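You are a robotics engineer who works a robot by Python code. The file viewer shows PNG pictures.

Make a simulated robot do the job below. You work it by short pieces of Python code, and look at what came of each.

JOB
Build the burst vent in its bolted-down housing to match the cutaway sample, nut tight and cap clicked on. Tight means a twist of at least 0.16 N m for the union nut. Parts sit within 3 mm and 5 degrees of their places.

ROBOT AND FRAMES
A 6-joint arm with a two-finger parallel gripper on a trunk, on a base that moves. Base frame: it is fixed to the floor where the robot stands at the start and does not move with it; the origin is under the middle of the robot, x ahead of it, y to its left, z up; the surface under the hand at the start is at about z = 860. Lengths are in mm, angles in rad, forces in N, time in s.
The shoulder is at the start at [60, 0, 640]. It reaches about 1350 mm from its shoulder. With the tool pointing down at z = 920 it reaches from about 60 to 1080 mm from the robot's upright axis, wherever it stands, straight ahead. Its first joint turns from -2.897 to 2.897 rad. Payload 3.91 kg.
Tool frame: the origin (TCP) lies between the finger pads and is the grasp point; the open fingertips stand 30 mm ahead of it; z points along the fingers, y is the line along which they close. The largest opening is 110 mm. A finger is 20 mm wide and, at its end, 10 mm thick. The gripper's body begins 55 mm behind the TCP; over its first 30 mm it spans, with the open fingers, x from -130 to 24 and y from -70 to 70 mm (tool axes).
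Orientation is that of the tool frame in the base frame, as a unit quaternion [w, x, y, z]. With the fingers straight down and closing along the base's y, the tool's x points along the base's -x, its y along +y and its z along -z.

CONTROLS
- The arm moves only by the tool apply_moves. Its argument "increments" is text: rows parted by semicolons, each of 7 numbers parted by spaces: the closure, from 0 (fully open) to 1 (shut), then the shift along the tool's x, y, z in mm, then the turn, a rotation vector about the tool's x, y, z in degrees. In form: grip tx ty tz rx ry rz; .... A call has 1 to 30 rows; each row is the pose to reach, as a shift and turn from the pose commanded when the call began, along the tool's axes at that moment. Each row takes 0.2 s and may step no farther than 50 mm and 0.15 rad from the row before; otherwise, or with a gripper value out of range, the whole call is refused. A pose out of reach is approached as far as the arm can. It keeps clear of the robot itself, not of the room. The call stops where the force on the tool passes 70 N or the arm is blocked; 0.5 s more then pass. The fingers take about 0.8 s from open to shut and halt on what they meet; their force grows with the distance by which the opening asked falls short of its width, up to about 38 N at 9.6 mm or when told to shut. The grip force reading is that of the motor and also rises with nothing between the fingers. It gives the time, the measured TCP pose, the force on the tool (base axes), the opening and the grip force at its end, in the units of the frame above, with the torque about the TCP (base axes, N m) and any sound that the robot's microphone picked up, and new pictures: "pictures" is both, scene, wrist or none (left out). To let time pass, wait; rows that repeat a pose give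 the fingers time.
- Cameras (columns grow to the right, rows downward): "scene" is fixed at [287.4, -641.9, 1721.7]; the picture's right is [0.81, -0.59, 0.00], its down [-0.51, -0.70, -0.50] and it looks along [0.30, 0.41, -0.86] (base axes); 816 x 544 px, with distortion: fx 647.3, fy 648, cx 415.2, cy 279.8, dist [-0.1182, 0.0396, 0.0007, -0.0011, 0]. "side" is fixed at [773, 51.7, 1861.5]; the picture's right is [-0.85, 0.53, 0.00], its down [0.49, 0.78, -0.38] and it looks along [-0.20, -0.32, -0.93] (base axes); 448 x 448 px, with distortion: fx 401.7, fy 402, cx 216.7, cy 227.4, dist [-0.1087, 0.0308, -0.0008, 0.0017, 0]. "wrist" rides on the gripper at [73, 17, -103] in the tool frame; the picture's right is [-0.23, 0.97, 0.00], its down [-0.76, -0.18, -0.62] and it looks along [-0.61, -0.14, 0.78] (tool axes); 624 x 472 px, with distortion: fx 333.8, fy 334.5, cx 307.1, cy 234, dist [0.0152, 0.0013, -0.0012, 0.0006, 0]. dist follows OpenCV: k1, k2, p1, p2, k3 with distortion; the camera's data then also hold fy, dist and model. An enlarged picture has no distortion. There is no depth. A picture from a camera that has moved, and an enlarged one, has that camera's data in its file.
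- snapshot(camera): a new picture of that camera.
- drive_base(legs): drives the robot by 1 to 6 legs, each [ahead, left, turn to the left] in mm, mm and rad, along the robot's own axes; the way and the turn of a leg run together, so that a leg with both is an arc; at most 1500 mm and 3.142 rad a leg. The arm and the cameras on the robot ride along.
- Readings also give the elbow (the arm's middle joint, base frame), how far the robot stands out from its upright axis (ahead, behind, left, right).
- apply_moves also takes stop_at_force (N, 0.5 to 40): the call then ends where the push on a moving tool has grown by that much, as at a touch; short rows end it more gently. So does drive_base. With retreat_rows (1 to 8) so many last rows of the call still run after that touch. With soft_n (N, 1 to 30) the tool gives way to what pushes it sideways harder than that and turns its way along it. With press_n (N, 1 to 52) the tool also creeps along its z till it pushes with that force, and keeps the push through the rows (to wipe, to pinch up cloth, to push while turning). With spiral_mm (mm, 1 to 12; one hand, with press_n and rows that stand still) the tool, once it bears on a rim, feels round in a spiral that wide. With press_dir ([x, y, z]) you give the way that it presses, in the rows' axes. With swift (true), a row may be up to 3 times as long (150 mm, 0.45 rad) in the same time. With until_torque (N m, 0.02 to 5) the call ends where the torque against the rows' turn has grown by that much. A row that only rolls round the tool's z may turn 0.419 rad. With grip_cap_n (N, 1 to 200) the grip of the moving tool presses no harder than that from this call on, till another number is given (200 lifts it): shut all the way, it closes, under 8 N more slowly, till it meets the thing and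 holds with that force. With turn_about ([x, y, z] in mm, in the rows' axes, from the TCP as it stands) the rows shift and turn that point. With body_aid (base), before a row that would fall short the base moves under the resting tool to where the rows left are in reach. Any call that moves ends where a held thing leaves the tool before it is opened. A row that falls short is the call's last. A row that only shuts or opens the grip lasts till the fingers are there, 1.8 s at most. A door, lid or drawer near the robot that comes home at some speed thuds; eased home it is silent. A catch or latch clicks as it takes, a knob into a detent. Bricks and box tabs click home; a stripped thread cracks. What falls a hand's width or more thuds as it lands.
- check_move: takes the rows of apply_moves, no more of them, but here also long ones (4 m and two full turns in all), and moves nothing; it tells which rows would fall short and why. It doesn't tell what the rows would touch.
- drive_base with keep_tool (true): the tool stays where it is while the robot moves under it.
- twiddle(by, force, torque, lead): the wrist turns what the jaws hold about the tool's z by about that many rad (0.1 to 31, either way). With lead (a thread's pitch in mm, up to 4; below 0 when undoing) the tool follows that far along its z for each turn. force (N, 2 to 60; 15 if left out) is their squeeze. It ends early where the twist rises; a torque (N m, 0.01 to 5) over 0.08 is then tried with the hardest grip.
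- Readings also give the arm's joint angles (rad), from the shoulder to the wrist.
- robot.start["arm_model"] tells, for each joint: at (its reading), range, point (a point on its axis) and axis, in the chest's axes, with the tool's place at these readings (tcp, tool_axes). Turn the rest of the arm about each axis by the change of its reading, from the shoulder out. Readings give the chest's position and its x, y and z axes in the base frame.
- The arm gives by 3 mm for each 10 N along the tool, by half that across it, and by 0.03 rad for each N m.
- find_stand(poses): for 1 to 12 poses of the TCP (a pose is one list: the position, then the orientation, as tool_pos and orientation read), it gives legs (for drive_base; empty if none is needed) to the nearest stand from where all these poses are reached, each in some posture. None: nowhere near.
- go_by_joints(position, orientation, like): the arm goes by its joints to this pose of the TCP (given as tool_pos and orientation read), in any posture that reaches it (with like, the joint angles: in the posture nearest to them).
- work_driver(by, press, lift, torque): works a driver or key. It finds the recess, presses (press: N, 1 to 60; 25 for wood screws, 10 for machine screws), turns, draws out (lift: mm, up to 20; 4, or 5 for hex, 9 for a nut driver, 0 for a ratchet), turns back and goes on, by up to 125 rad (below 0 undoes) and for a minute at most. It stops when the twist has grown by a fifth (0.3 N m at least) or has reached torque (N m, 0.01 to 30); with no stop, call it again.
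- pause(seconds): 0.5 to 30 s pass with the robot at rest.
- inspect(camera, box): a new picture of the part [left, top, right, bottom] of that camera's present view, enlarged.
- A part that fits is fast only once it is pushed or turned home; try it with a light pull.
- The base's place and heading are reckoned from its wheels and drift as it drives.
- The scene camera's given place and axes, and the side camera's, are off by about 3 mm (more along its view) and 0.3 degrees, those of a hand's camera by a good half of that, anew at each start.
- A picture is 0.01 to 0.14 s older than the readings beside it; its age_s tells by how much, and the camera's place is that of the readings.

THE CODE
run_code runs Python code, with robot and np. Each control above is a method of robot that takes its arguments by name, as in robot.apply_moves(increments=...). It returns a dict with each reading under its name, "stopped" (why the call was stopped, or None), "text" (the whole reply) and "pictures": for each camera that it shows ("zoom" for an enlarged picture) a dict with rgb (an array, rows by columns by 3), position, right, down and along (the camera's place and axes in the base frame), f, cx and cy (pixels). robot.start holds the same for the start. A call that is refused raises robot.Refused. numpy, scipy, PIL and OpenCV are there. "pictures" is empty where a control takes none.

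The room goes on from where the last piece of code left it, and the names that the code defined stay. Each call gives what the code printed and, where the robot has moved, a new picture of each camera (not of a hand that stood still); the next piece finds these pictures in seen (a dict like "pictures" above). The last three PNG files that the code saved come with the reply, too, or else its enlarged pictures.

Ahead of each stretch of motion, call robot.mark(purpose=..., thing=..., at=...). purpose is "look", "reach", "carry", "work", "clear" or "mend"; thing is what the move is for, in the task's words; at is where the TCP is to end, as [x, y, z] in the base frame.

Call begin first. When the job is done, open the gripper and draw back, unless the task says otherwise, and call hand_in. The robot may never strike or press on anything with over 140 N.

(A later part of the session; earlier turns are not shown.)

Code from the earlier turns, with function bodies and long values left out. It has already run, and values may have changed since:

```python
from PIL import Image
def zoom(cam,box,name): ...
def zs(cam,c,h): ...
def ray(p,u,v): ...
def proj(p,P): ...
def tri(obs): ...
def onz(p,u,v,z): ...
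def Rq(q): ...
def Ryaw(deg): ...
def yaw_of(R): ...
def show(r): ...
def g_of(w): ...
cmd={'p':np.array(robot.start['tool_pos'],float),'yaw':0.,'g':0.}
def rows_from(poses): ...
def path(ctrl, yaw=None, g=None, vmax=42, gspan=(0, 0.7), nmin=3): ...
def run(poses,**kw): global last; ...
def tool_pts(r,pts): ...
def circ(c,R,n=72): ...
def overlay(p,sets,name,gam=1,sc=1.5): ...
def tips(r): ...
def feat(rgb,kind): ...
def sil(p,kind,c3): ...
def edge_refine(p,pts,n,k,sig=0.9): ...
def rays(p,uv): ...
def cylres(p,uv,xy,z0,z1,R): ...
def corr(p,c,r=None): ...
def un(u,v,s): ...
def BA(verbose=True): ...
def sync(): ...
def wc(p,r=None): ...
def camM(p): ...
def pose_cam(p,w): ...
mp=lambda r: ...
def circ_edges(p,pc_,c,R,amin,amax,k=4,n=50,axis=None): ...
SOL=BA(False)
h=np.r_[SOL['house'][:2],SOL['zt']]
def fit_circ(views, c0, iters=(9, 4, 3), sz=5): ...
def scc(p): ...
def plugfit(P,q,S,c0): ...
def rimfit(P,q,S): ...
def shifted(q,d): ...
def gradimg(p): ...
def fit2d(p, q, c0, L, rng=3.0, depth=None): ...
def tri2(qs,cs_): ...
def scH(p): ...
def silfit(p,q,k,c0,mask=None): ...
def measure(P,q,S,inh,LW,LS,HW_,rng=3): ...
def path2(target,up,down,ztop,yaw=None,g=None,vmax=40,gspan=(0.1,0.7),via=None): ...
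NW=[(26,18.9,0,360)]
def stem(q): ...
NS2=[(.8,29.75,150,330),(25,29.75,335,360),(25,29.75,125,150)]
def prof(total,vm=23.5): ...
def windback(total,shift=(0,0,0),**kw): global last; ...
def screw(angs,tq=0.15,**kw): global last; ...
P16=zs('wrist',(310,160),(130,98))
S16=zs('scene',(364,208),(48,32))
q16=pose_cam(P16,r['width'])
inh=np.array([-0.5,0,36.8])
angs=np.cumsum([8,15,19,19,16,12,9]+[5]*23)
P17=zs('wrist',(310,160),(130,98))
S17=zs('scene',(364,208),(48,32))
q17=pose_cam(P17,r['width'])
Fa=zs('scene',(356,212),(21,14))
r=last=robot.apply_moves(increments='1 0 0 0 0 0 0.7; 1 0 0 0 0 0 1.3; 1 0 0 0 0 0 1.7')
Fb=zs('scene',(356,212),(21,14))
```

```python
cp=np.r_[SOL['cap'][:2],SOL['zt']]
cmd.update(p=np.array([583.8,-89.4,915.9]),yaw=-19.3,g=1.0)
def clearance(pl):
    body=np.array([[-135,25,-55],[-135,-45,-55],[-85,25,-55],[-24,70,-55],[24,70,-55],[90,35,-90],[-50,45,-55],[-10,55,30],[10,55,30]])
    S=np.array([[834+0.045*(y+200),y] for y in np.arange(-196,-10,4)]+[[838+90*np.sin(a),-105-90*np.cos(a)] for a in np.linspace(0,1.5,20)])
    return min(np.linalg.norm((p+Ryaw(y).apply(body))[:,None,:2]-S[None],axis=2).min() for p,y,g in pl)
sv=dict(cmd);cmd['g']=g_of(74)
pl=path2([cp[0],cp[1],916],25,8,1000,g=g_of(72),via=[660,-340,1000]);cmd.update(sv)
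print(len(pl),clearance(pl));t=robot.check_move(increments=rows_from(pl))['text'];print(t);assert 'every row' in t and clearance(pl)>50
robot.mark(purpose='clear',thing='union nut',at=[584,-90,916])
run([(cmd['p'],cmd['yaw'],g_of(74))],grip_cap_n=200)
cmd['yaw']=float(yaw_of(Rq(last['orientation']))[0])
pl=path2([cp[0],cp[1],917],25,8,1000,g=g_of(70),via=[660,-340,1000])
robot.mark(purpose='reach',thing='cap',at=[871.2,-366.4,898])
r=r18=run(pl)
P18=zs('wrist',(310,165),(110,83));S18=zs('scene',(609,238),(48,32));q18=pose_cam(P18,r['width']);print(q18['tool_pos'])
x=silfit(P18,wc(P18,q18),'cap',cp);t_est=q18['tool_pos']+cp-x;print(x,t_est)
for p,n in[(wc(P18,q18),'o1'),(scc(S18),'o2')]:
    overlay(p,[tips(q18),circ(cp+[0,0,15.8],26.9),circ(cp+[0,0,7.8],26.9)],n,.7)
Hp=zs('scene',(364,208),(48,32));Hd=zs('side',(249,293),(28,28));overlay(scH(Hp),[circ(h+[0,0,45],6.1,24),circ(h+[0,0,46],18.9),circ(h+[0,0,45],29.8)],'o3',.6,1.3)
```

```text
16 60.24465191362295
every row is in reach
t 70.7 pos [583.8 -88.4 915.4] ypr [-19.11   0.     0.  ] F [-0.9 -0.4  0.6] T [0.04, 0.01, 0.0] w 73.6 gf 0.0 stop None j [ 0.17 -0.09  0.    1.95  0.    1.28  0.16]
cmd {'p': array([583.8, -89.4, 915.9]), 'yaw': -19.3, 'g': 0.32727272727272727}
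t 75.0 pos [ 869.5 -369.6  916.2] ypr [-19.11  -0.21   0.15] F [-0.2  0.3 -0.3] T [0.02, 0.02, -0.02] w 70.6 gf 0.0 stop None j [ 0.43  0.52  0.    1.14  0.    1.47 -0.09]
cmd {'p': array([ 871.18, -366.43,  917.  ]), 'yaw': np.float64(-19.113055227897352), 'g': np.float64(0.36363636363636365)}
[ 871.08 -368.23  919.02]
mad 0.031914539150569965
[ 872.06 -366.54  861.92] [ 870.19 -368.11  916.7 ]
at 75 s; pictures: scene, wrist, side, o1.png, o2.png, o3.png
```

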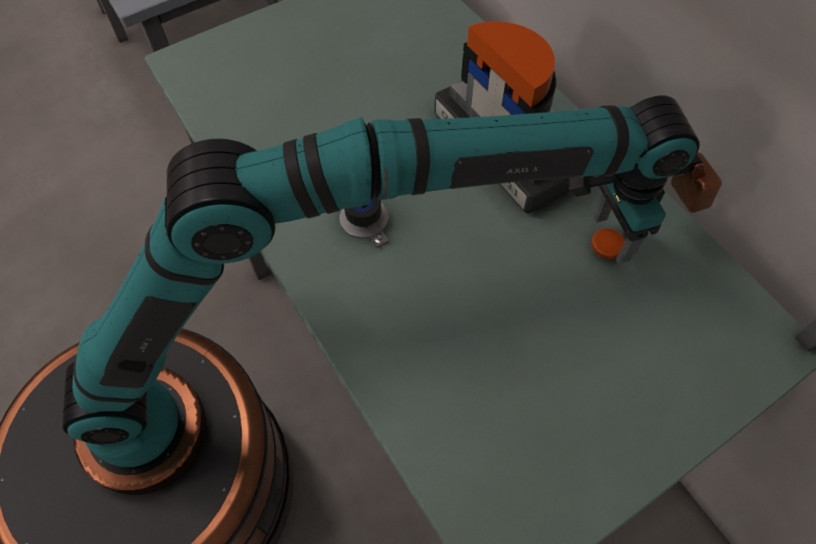

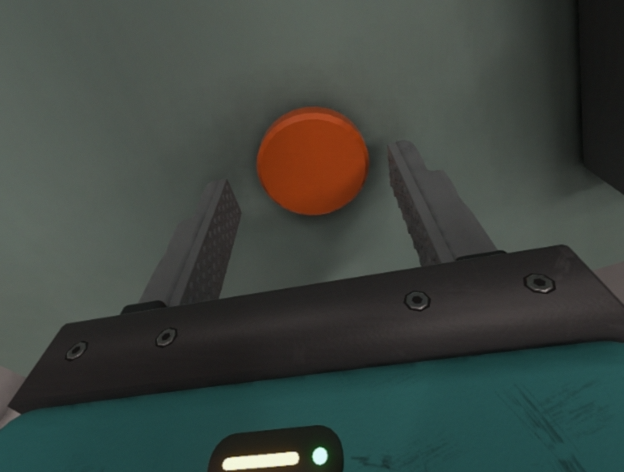

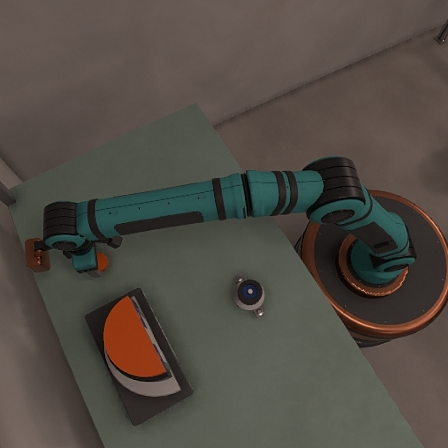

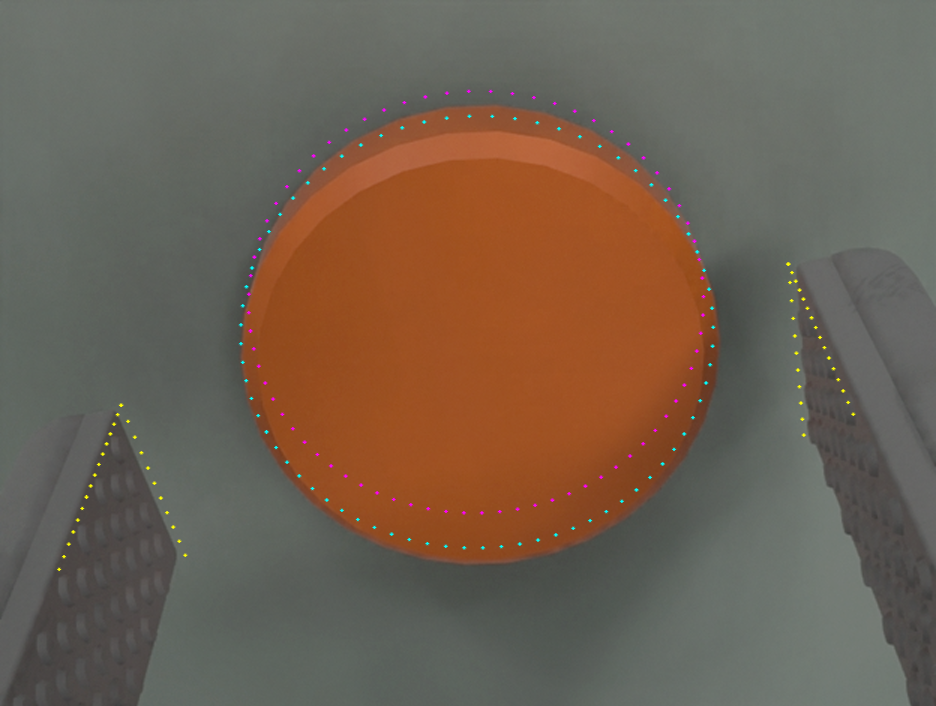

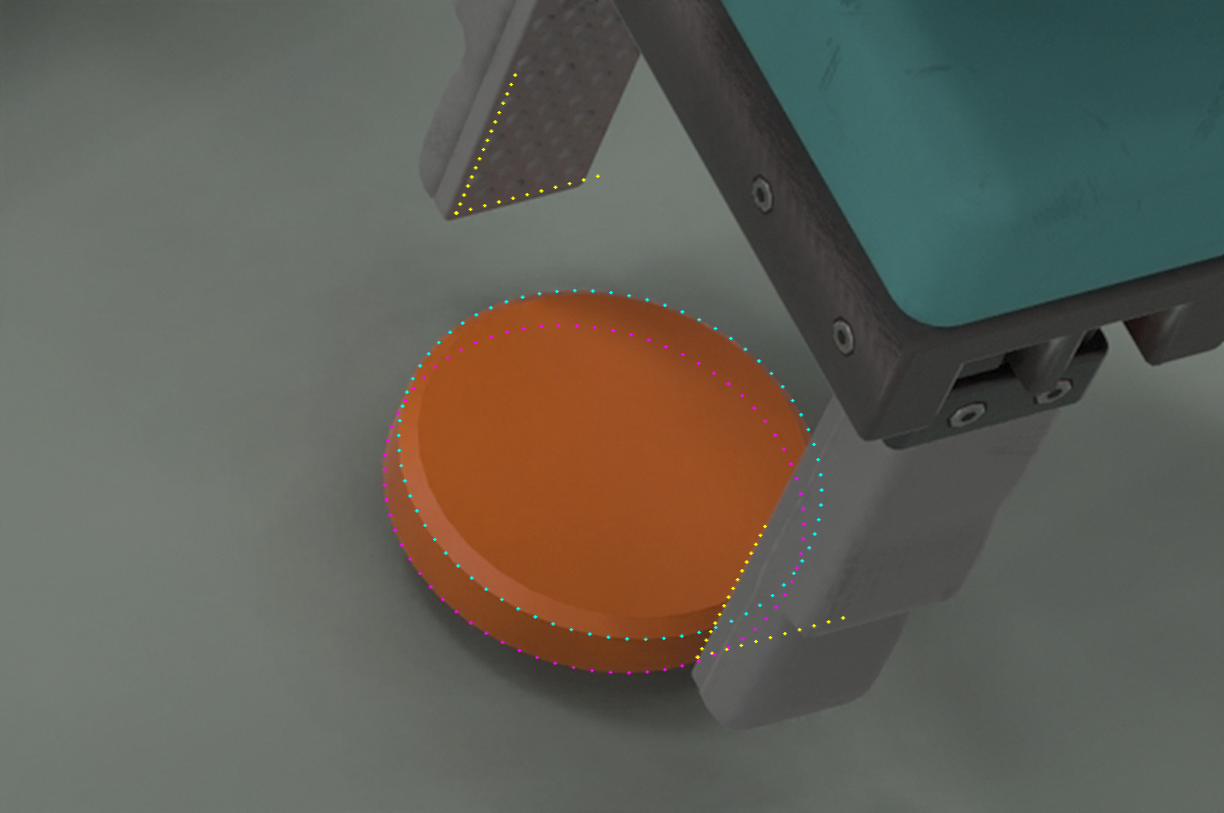

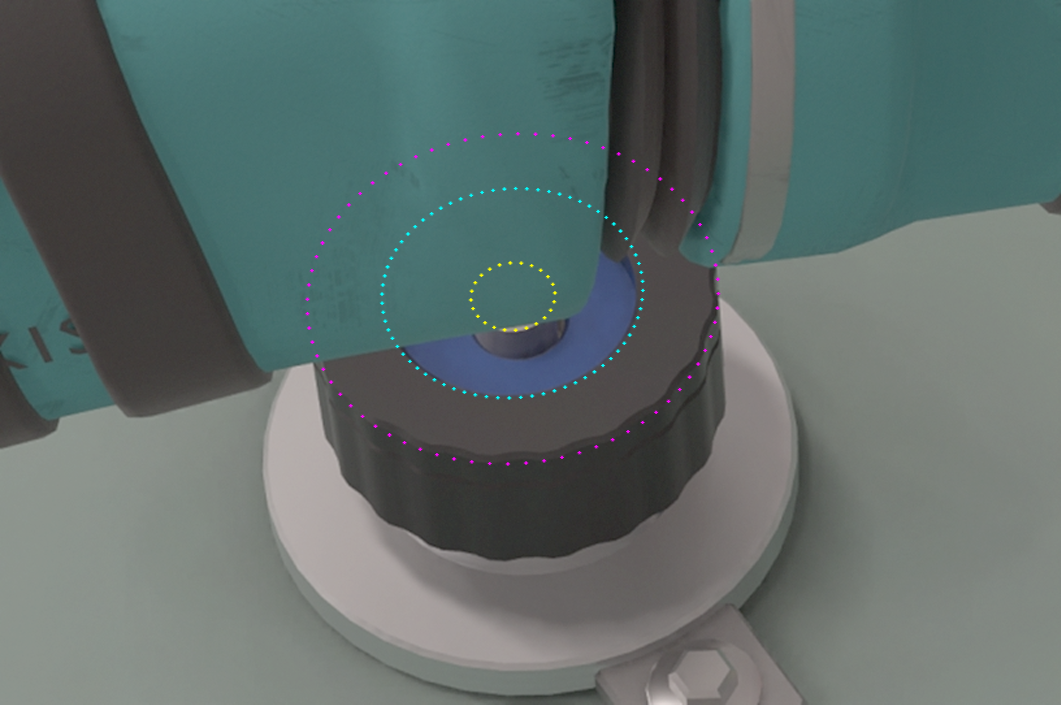

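```python
cmd['p']=t_est.copy()
pl=path([[871.1,-366.9,897.4]],g=g_of(64),vmax=10);pl.append((pl[-1][0],cmd['yaw'],1.0))
r=r19=run(pl)
P19=zs('wrist',(310,180),(110,83));S19=zs('scene',(609,238),(48,32));q19=pose_cam(P19,r['width']);print(q19['tool_pos'])
x=silfit(P19,wc(P19,q19),'cap',cp);inh=Rq(q19['orientation']).inv().apply(x-q19['tool_pos']);print(x,inh)
for p,n,c_ in[(wc(P19,q19),'o1',x),(scc(S19),'o2',cp)]:
    overlay(p,[tips(q19),circ(c_+[0,0,15.8],26.9),circ(c_+[0,0,7.8],26.9)],n,.7)
```

```text
t 76.9 pos [ 870.5 -366.5  899.4] ypr [-19.11   0.15   0.21] F [ 0.6 -0.1  0. ] T [0.03, -0.03, 0.03] w 51.9 gf 37.9 stop None j [ 0.43  0.52  0.    1.17  0.01  1.44 -0.09]
cmd {'p': array([ 871.1, -366.9,  897.4]), 'yaw': np.float64(-19.113055227897352), 'g': 1.0}
[ 872.23 -366.25  899.07]
mad 0.0473425815955828
[ 872.21 -366.09  860.32] [-0.1  -0.09 38.75]
at 77 s; pictures: scene, wrist, side, o1.png, o2.png
```

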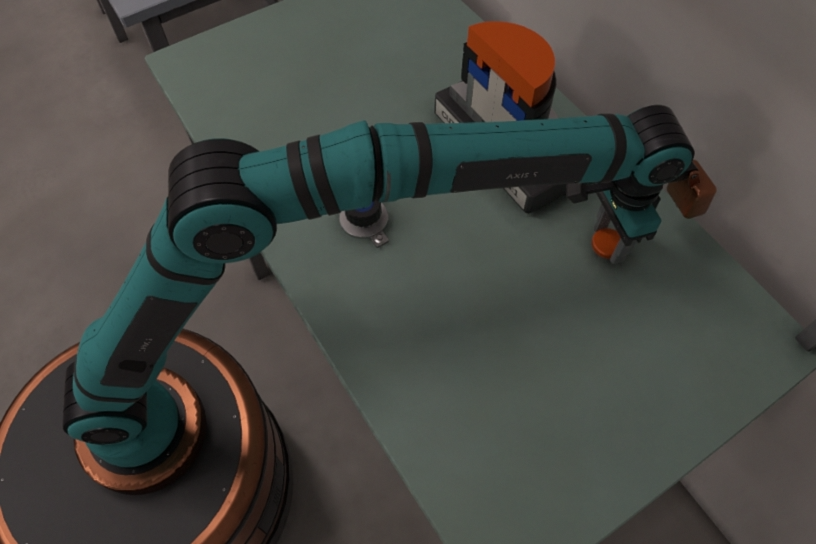

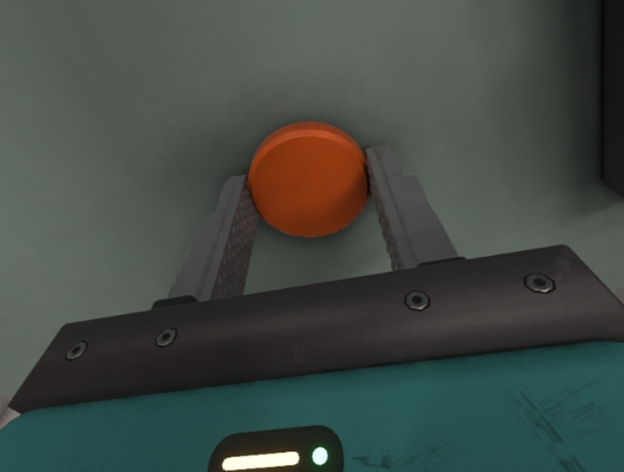

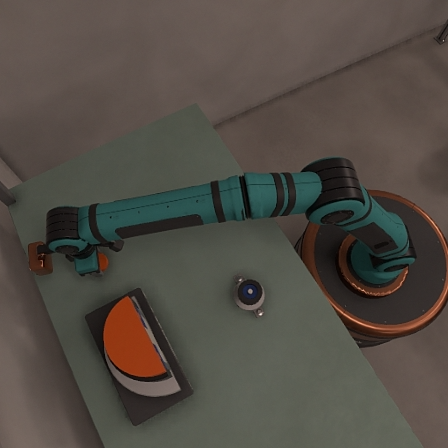

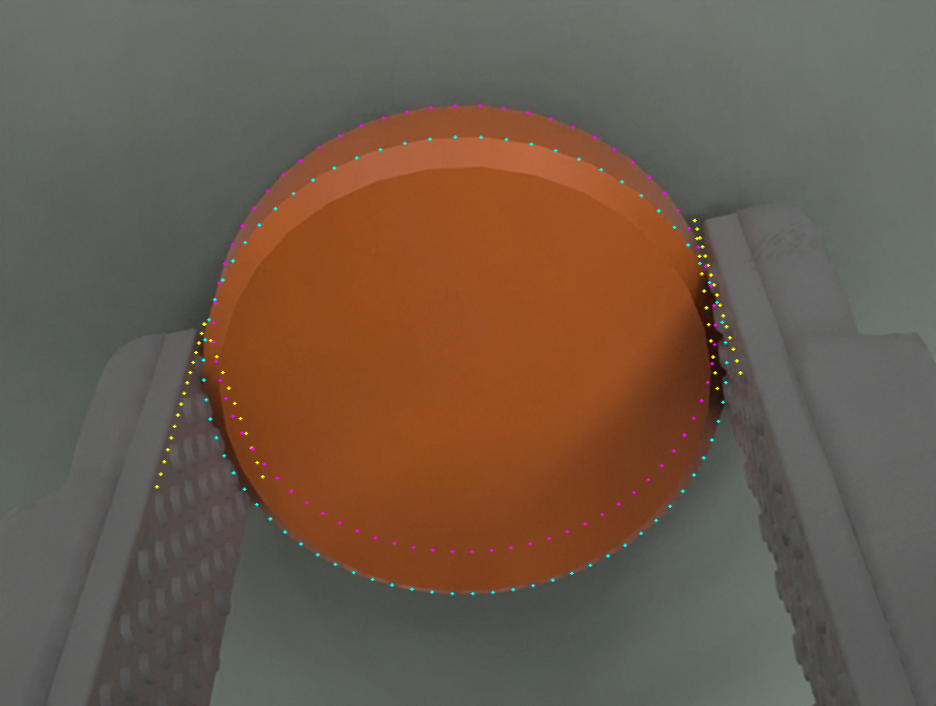

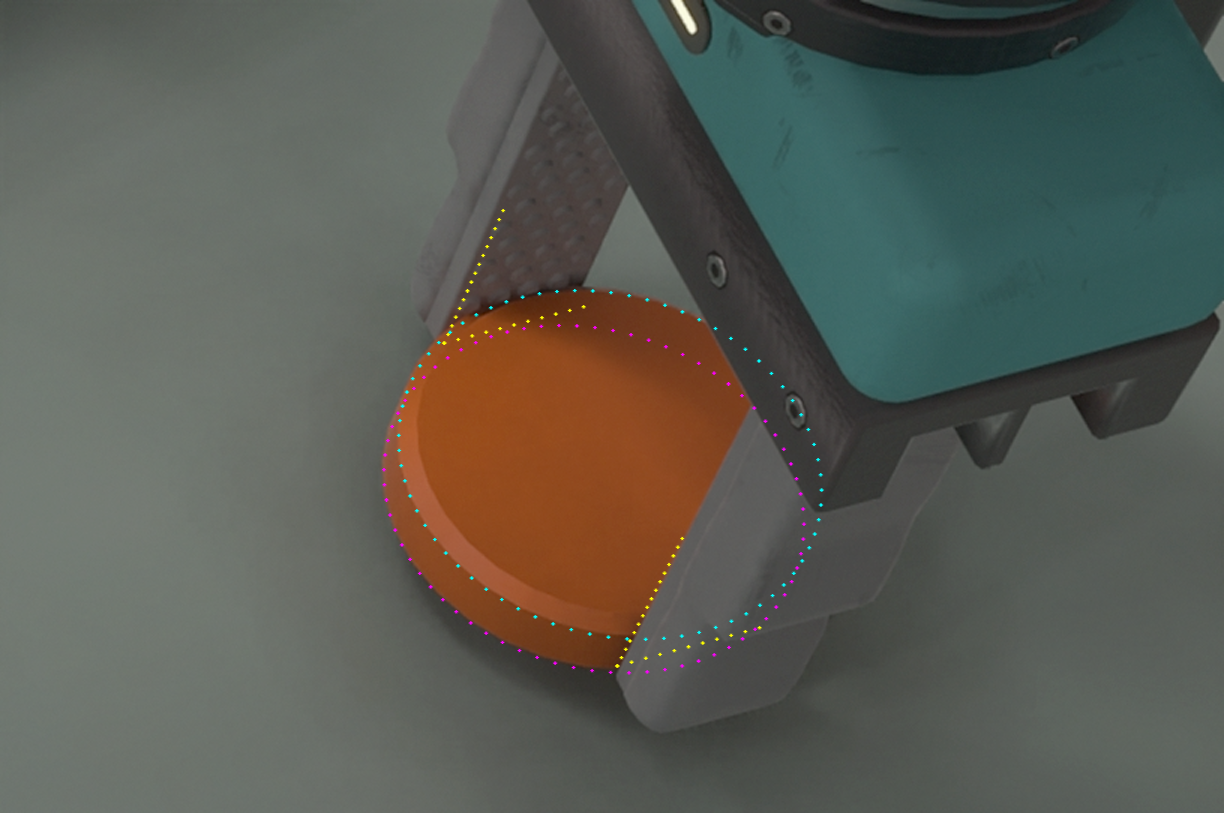

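```python
cmd['p']=np.array([871.3,-366.0,898.2])
pl=path2([584.0,-90.1,859.6+53+38.75],20,6,1010,via=[660,-345,1010])
print(len(pl),clearance(pl));t=robot.check_move(increments=rows_from(pl))['text'];print(t);assert 'every row' in t and clearance(pl)>50
robot.mark(purpose='carry',thing='cap',at=[584.0,-90.1,938.5])
r=r20=run(pl)
P20=zs('wrist',(310,150),(125,94));S20=zs('scene',(364,203),(48,32));q20=pose_cam(P20,r['width']);print(q20['tool_pos'])
CW=[(7.77,26.9,90,210),(15.82,26.9,-90,35)];CS=[(7.77,26.9,150,220),(7.77,26.9,285,330),(15.82,26.9,120,220)]
d=measure(P20,q20,S20,inh,CW,CS,[(8,38.9,60,235),(7.3,39.7,60,235)])
```

```text
16 61.005693271084404
every row is in reach
t 81.1 pos [584.4 -88.1 952.9] ypr [-19.11   0.02   0.11] F [-0.2  0.   0.1] T [0.0, -0.02, -0.02] w 51.9 gf 37.9 stop None j [ 0.17 -0.1   0.    1.9   0.    1.35  0.16]
cmd {'p': array([584.  , -90.1 , 951.35]), 'yaw': np.float64(-19.113055227897352), 'g': np.float64(1.0)}
[585.42 -88.77 953.07]
wrist shift [-1.19  0.04 -0.4 ] wrist only [ 0.2   1.44 54.27] tri [ 0.16  1.41 54.19] [0.1, 0.1]
at 81 s; pictures: scene, wrist, side, o1.png, o2.png
```

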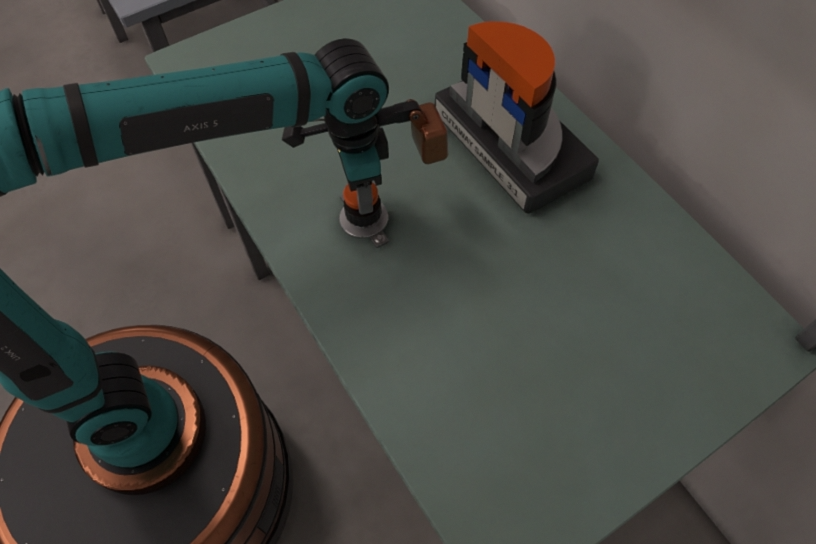

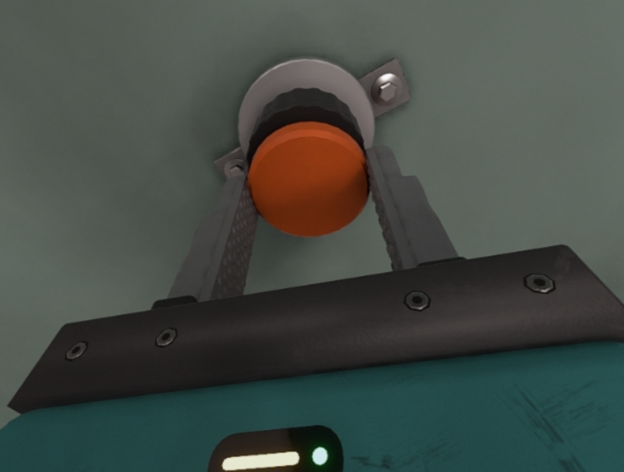

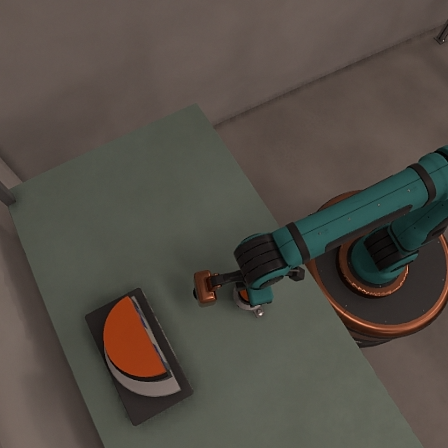

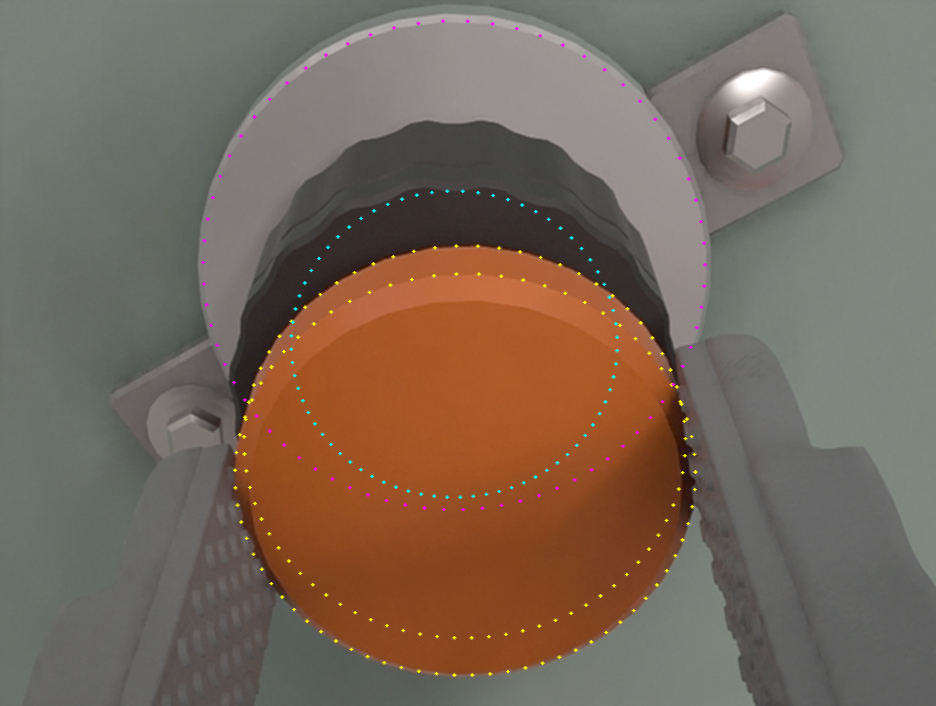

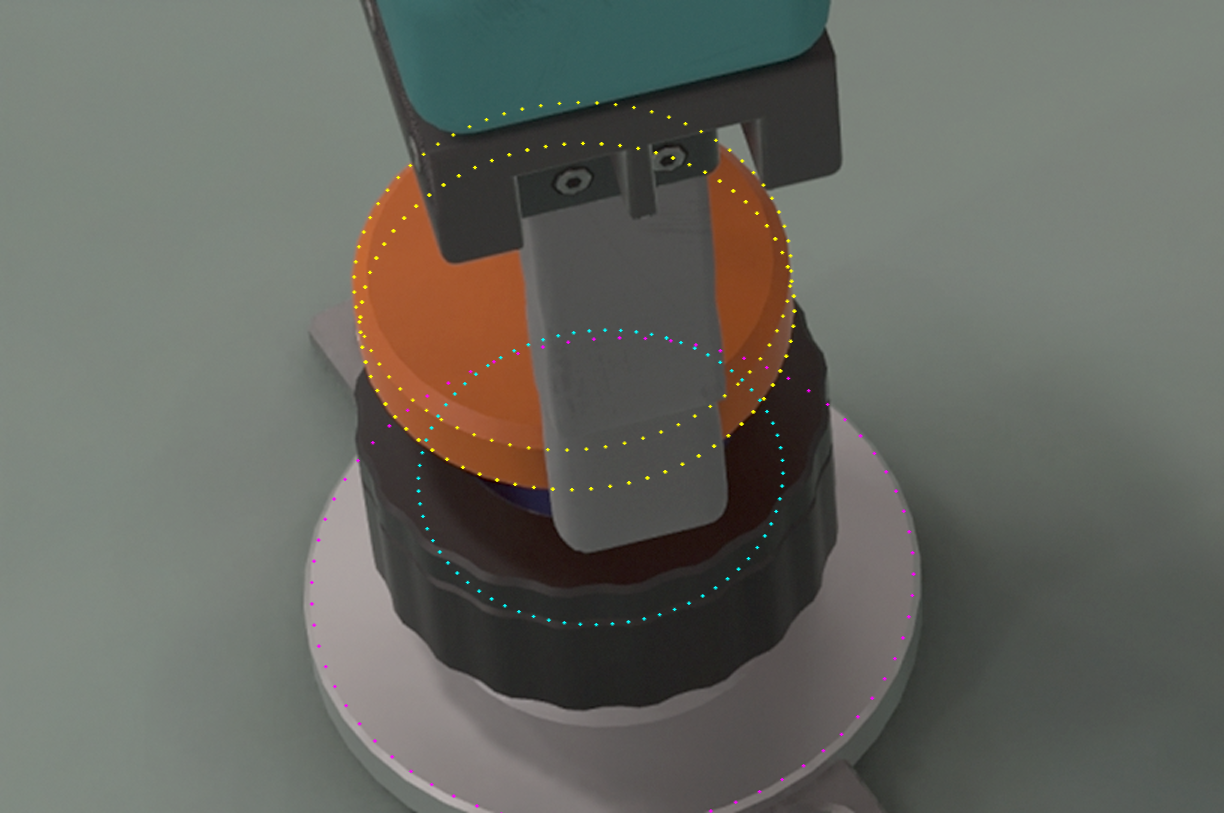

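```python
b=cmd['p']+[-0.15,-0.6,0]
pl=[(b+[0,0,-z],cmd['yaw'],1.0) for z in(3,6,8.5,10.5,12.5,14.2,16)]
r=r21=run(pl,stop_at_force=6);print(r['text'][-330:])
P21=zs('wrist',(310,150),(125,94));S21=zs('scene',(364,203),(48,32));q21=pose_cam(P21,r['width']);print(q21['tool_pos'])
d=measure(P21,q21,S21,inh,CW,CS,[(8,38.9,60,235),(7.3,39.7,60,235)])
```

```text
t 83.2 pos [585.  -89.6 940.5] ypr [-19.23   0.02   0.11] F [ 0.3 -0.5  1.5] T [-0.02, -0.01, 0.02] w 51.9 gf 37.8 stop stopped in row 7: the force on the tool changed by as much as was asked; the commanded pose now lies on the row's line, as far along as the tool got j [ 0.17 -0.1   0.    1.92  0.    1.32  0.16]
cmd {'p': array([583.85, -90.7 , 935.35]), 'yaw': np.float64(-19.113055227897352), 'g': 1.0}
eading: [-1.4, -1.6, 0.002]
stands out: [720.0, 305.0, 305.0, 305.0]
chest position: [62.3, 1.2, 639.4]
chest axes: [[1.0, 0.0, -0.0024], [0.0, 1.0, 0.0003], [0.0024, -0.0003, 1.0]]
stopped in row 7: the force on the tool changed by as much as was asked; the commanded pose now lies on the row's line, as far along as the tool got
[584.72 -90.52 939.8 ]
wrist shift [-0.1  -0.02 -0.03] wrist only [ 0.45 -0.37 41.38] tri [ 0.25 -0.3  41.57] [0.1, 0.1]
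at 83 s; pictures: scene, wrist, side, o1.png, o2.png
```

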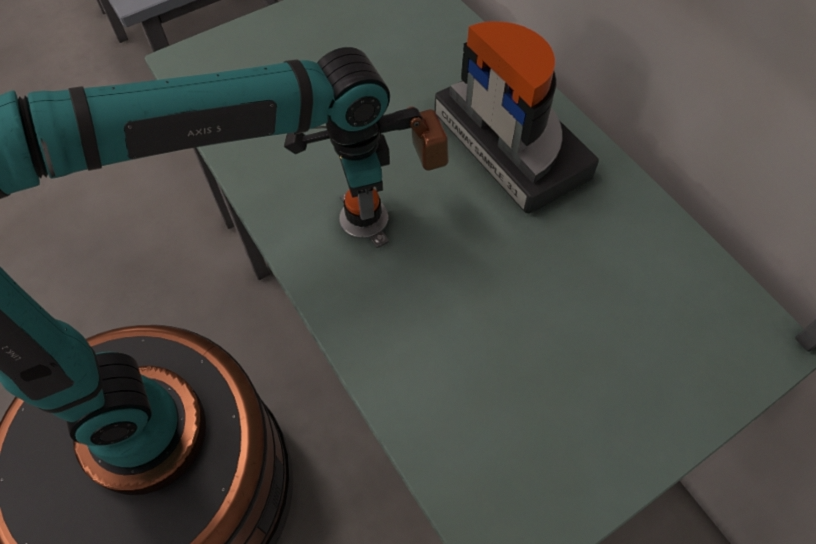

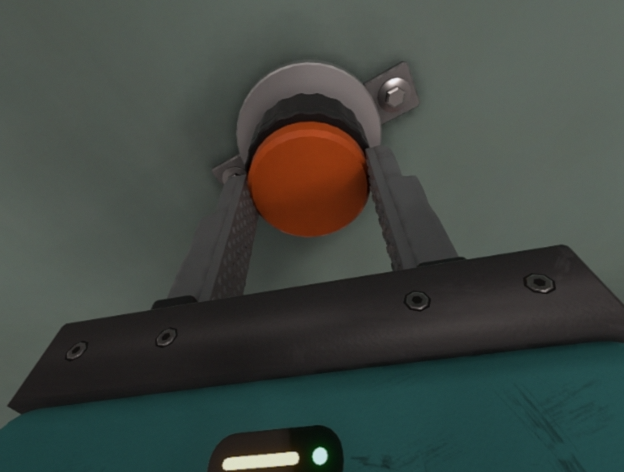

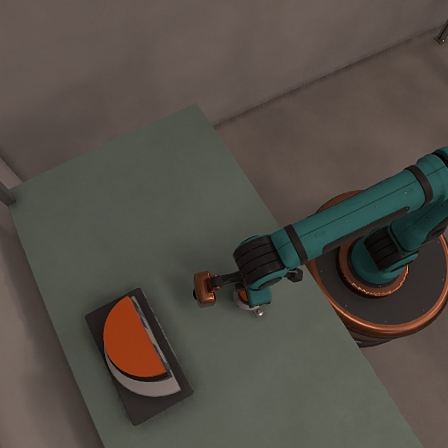

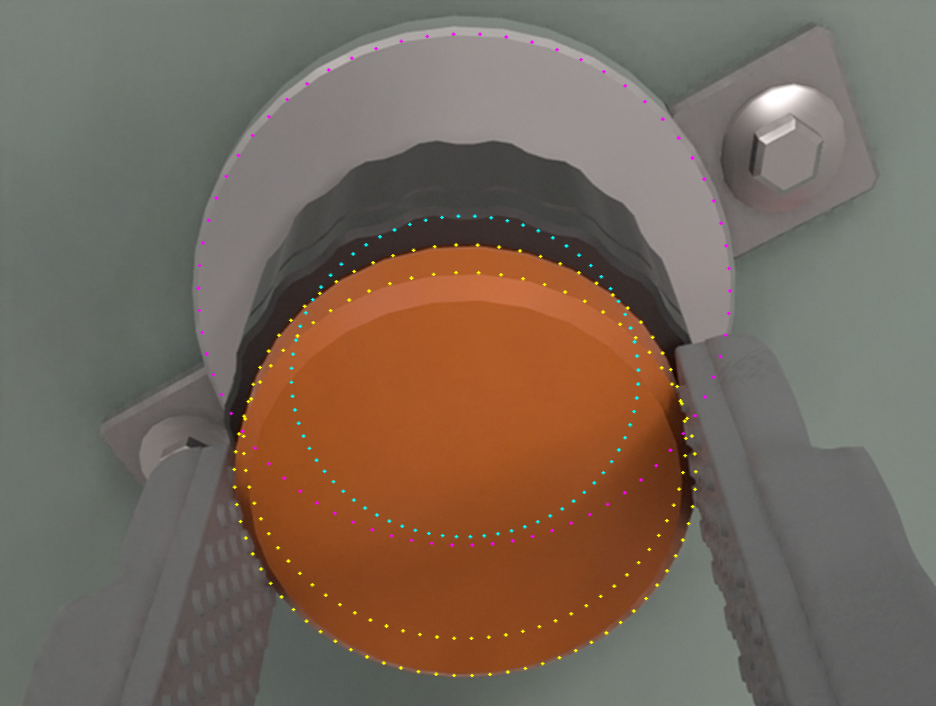

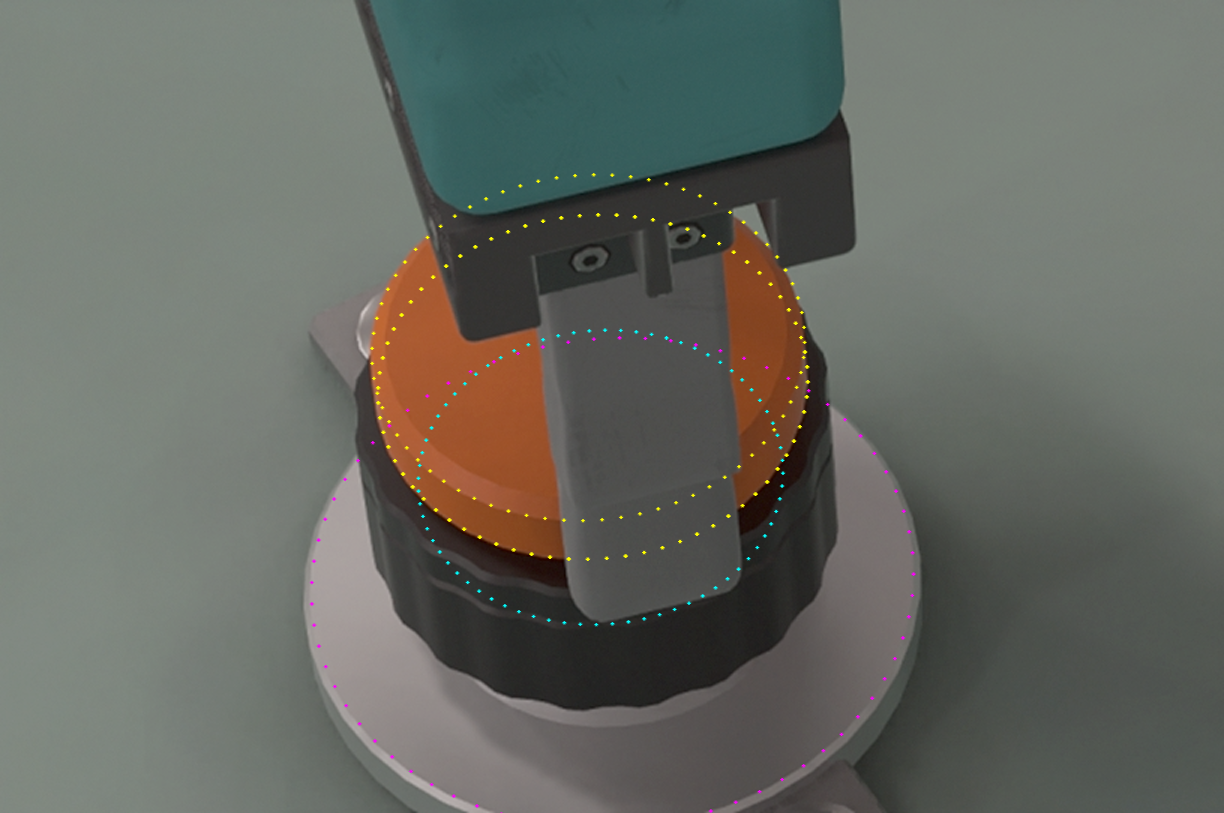

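```python
cmd['p']=np.array([584.3,-90.3,939.8])
robot.mark(purpose='work',thing='cap',at=[584.2,-90.2,938.3])
pl=[(cmd['p']+[-0.1,0,-z],cmd['yaw'],1.0) for z in(2,4,6,7.5,9)]
r=r22=run(pl,stop_at_force=25);print(r['text'])
P22=zs('wrist',(310,150),(125,94));S22=zs('scene',(364,203),(48,32));q22=pose_cam(P22,r['width']);print(q22['tool_pos'])
d=measure(P22,q22,S22,inh,CW,CS,[(8,38.9,60,235),(7.3,39.7,60,235)])
```

```text
t 84.5 pos [585.7 -90.1 938.3] ypr [-19.23  -0.09   0.13] F [ 2.4  1.1 18.6] T [-0.04, 0.04, -0.04] w 51.9 gf 37.9 stop None j [ 0.17 -0.1   0.    1.92  0.    1.32  0.16]
cmd {'p': array([584.2, -90.3, 930.8]), 'yaw': np.float64(-19.113055227897352), 'g': 1.0}
clock: 84.5
tool_pos: [585.7, -90.1, 938.3]
orientation: [0.001, 0.167, 0.986, 0.001]
wrist_force: [2.4, 1.1, 18.6]
wrist_torque: [-0.04, 0.04, -0.04]
width: 51.9
grip_force: 37.9
joint angles: [0.171, -0.098, 0.0, 1.916, 0.002, 1.318, 0.162]
elbow: [47.9, 2.7, 1235.4]
joints allow a turn about the tool's z of: [2.793, -3.142]
robot x, y, heading: [-1.4, -1.6, 0.002]
stands out: [719.0, 305.0, 305.0, 305.0]
chest position: [61.8, 1.5, 639.5]
chest axes: [[1.0, 0.0001, -0.0017], [-0.0001, 1.0, 0.0], [0.0017, 0.0, 1.0]]
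heard: snap
[585.13 -90.27 939.47]
wrist shift [-0.89  0.06 -0.33] wrist only [ 0.19 -0.09 40.75] tri [ 0.11 -0.15 40.51] [0.2, 0.2]
at 85 s; pictures: scene, wrist, side, o1.png, o2.png
```

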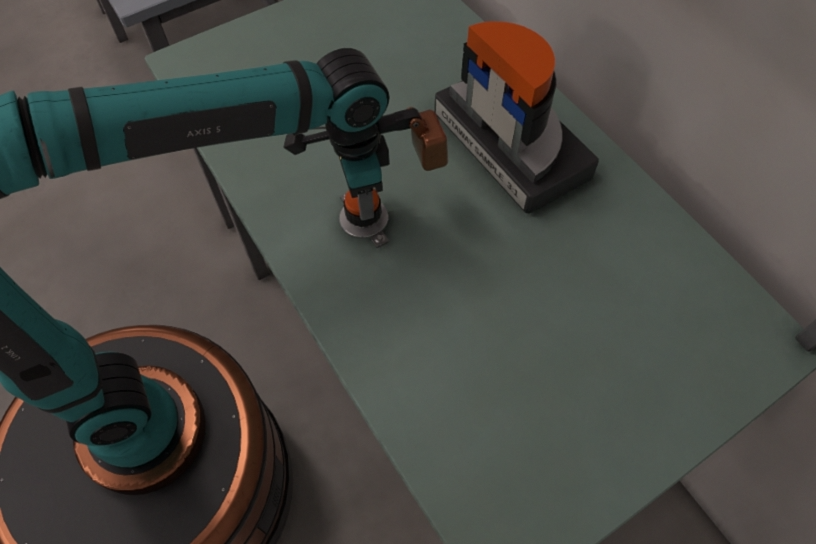

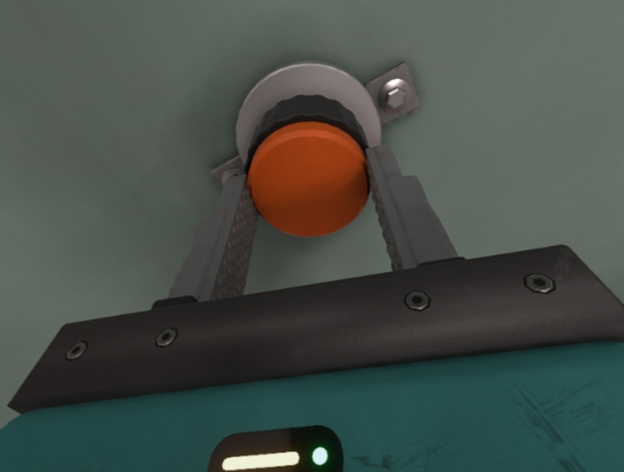

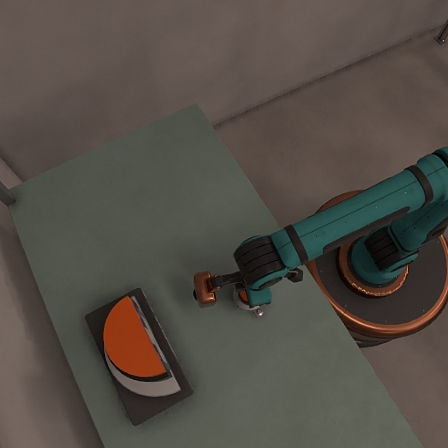

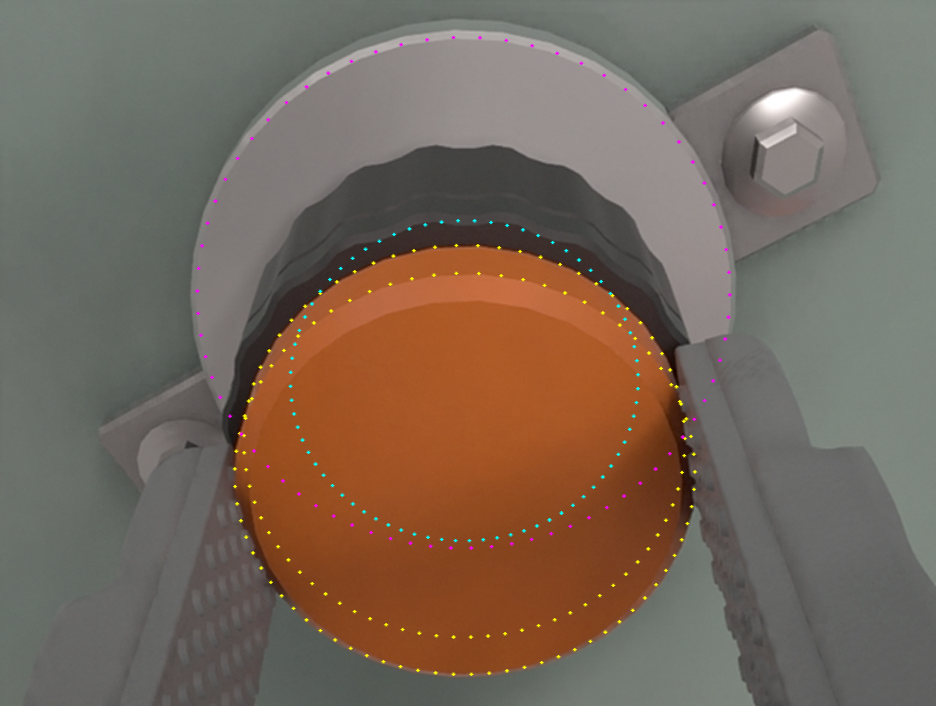

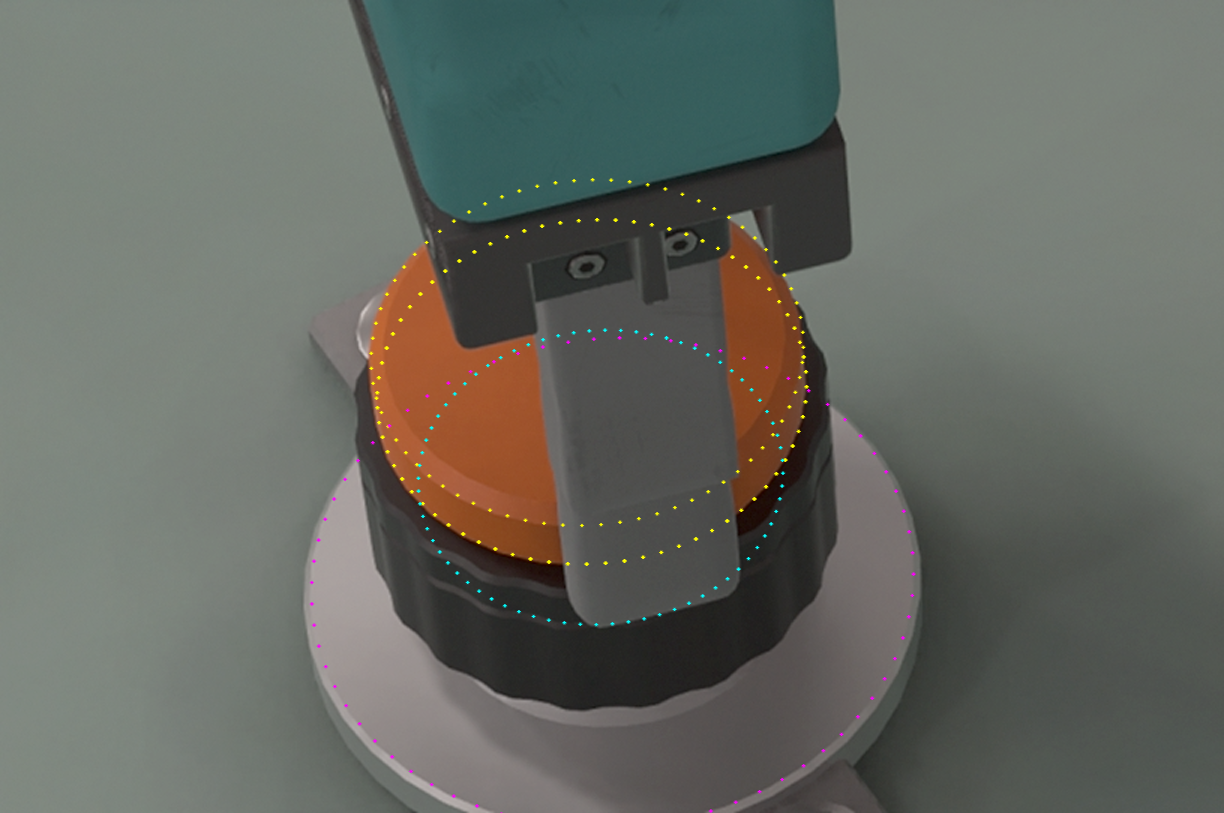

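```python
pl=[(cmd['p']+[0,0,z],cmd['yaw'],1.0) for z in(4,7.5,9.2,9.9)]
r=r23=run(pl);print(r['text'][-200:])
P23=zs('wrist',(310,150),(125,94));S23=zs('scene',(364,203),(48,32));q23=pose_cam(P23,r['width']);print(q23['tool_pos'])
d=measure(P23,q23,S23,inh,CW,CS,[(8,38.9,60,235),(7.3,39.7,60,235)])
```

```text
t 85.6 pos [585.8 -90.1 938.3] ypr [-19.23  -0.09   0.13] F [ 1.4  2.3 -3.5] T [-0.03, -0.07, -0.02] w 51.9 gf 37.9 stop None j [ 0.17 -0.1   0.    1.92  0.    1.32  0.16]
cmd {'p': array([584.2, -90.3, 940.7]), 'yaw': np.float64(-19.113055227897352), 'g': 1.0}
.142]
robot x, y, heading: [-1.4, -1.6, 0.002]
stands out: [719.0, 305.0, 305.0, 305.0]
chest position: [62.4, 1.3, 639.4]
chest axes: [[1.0, 0.0, -0.0027], [0.0, 1.0, 0.0001], [0.0027, -0.0001, 1.0]]
[585.27 -90.35 939.46]
wrist shift [-0.96  0.1  -0.36] wrist only [ 0.22 -0.12 40.72] tri [ 0.12 -0.17 40.56] [0.2, 0.2]
at 86 s; pictures: scene, wrist, side, o1.png, o2.png
```

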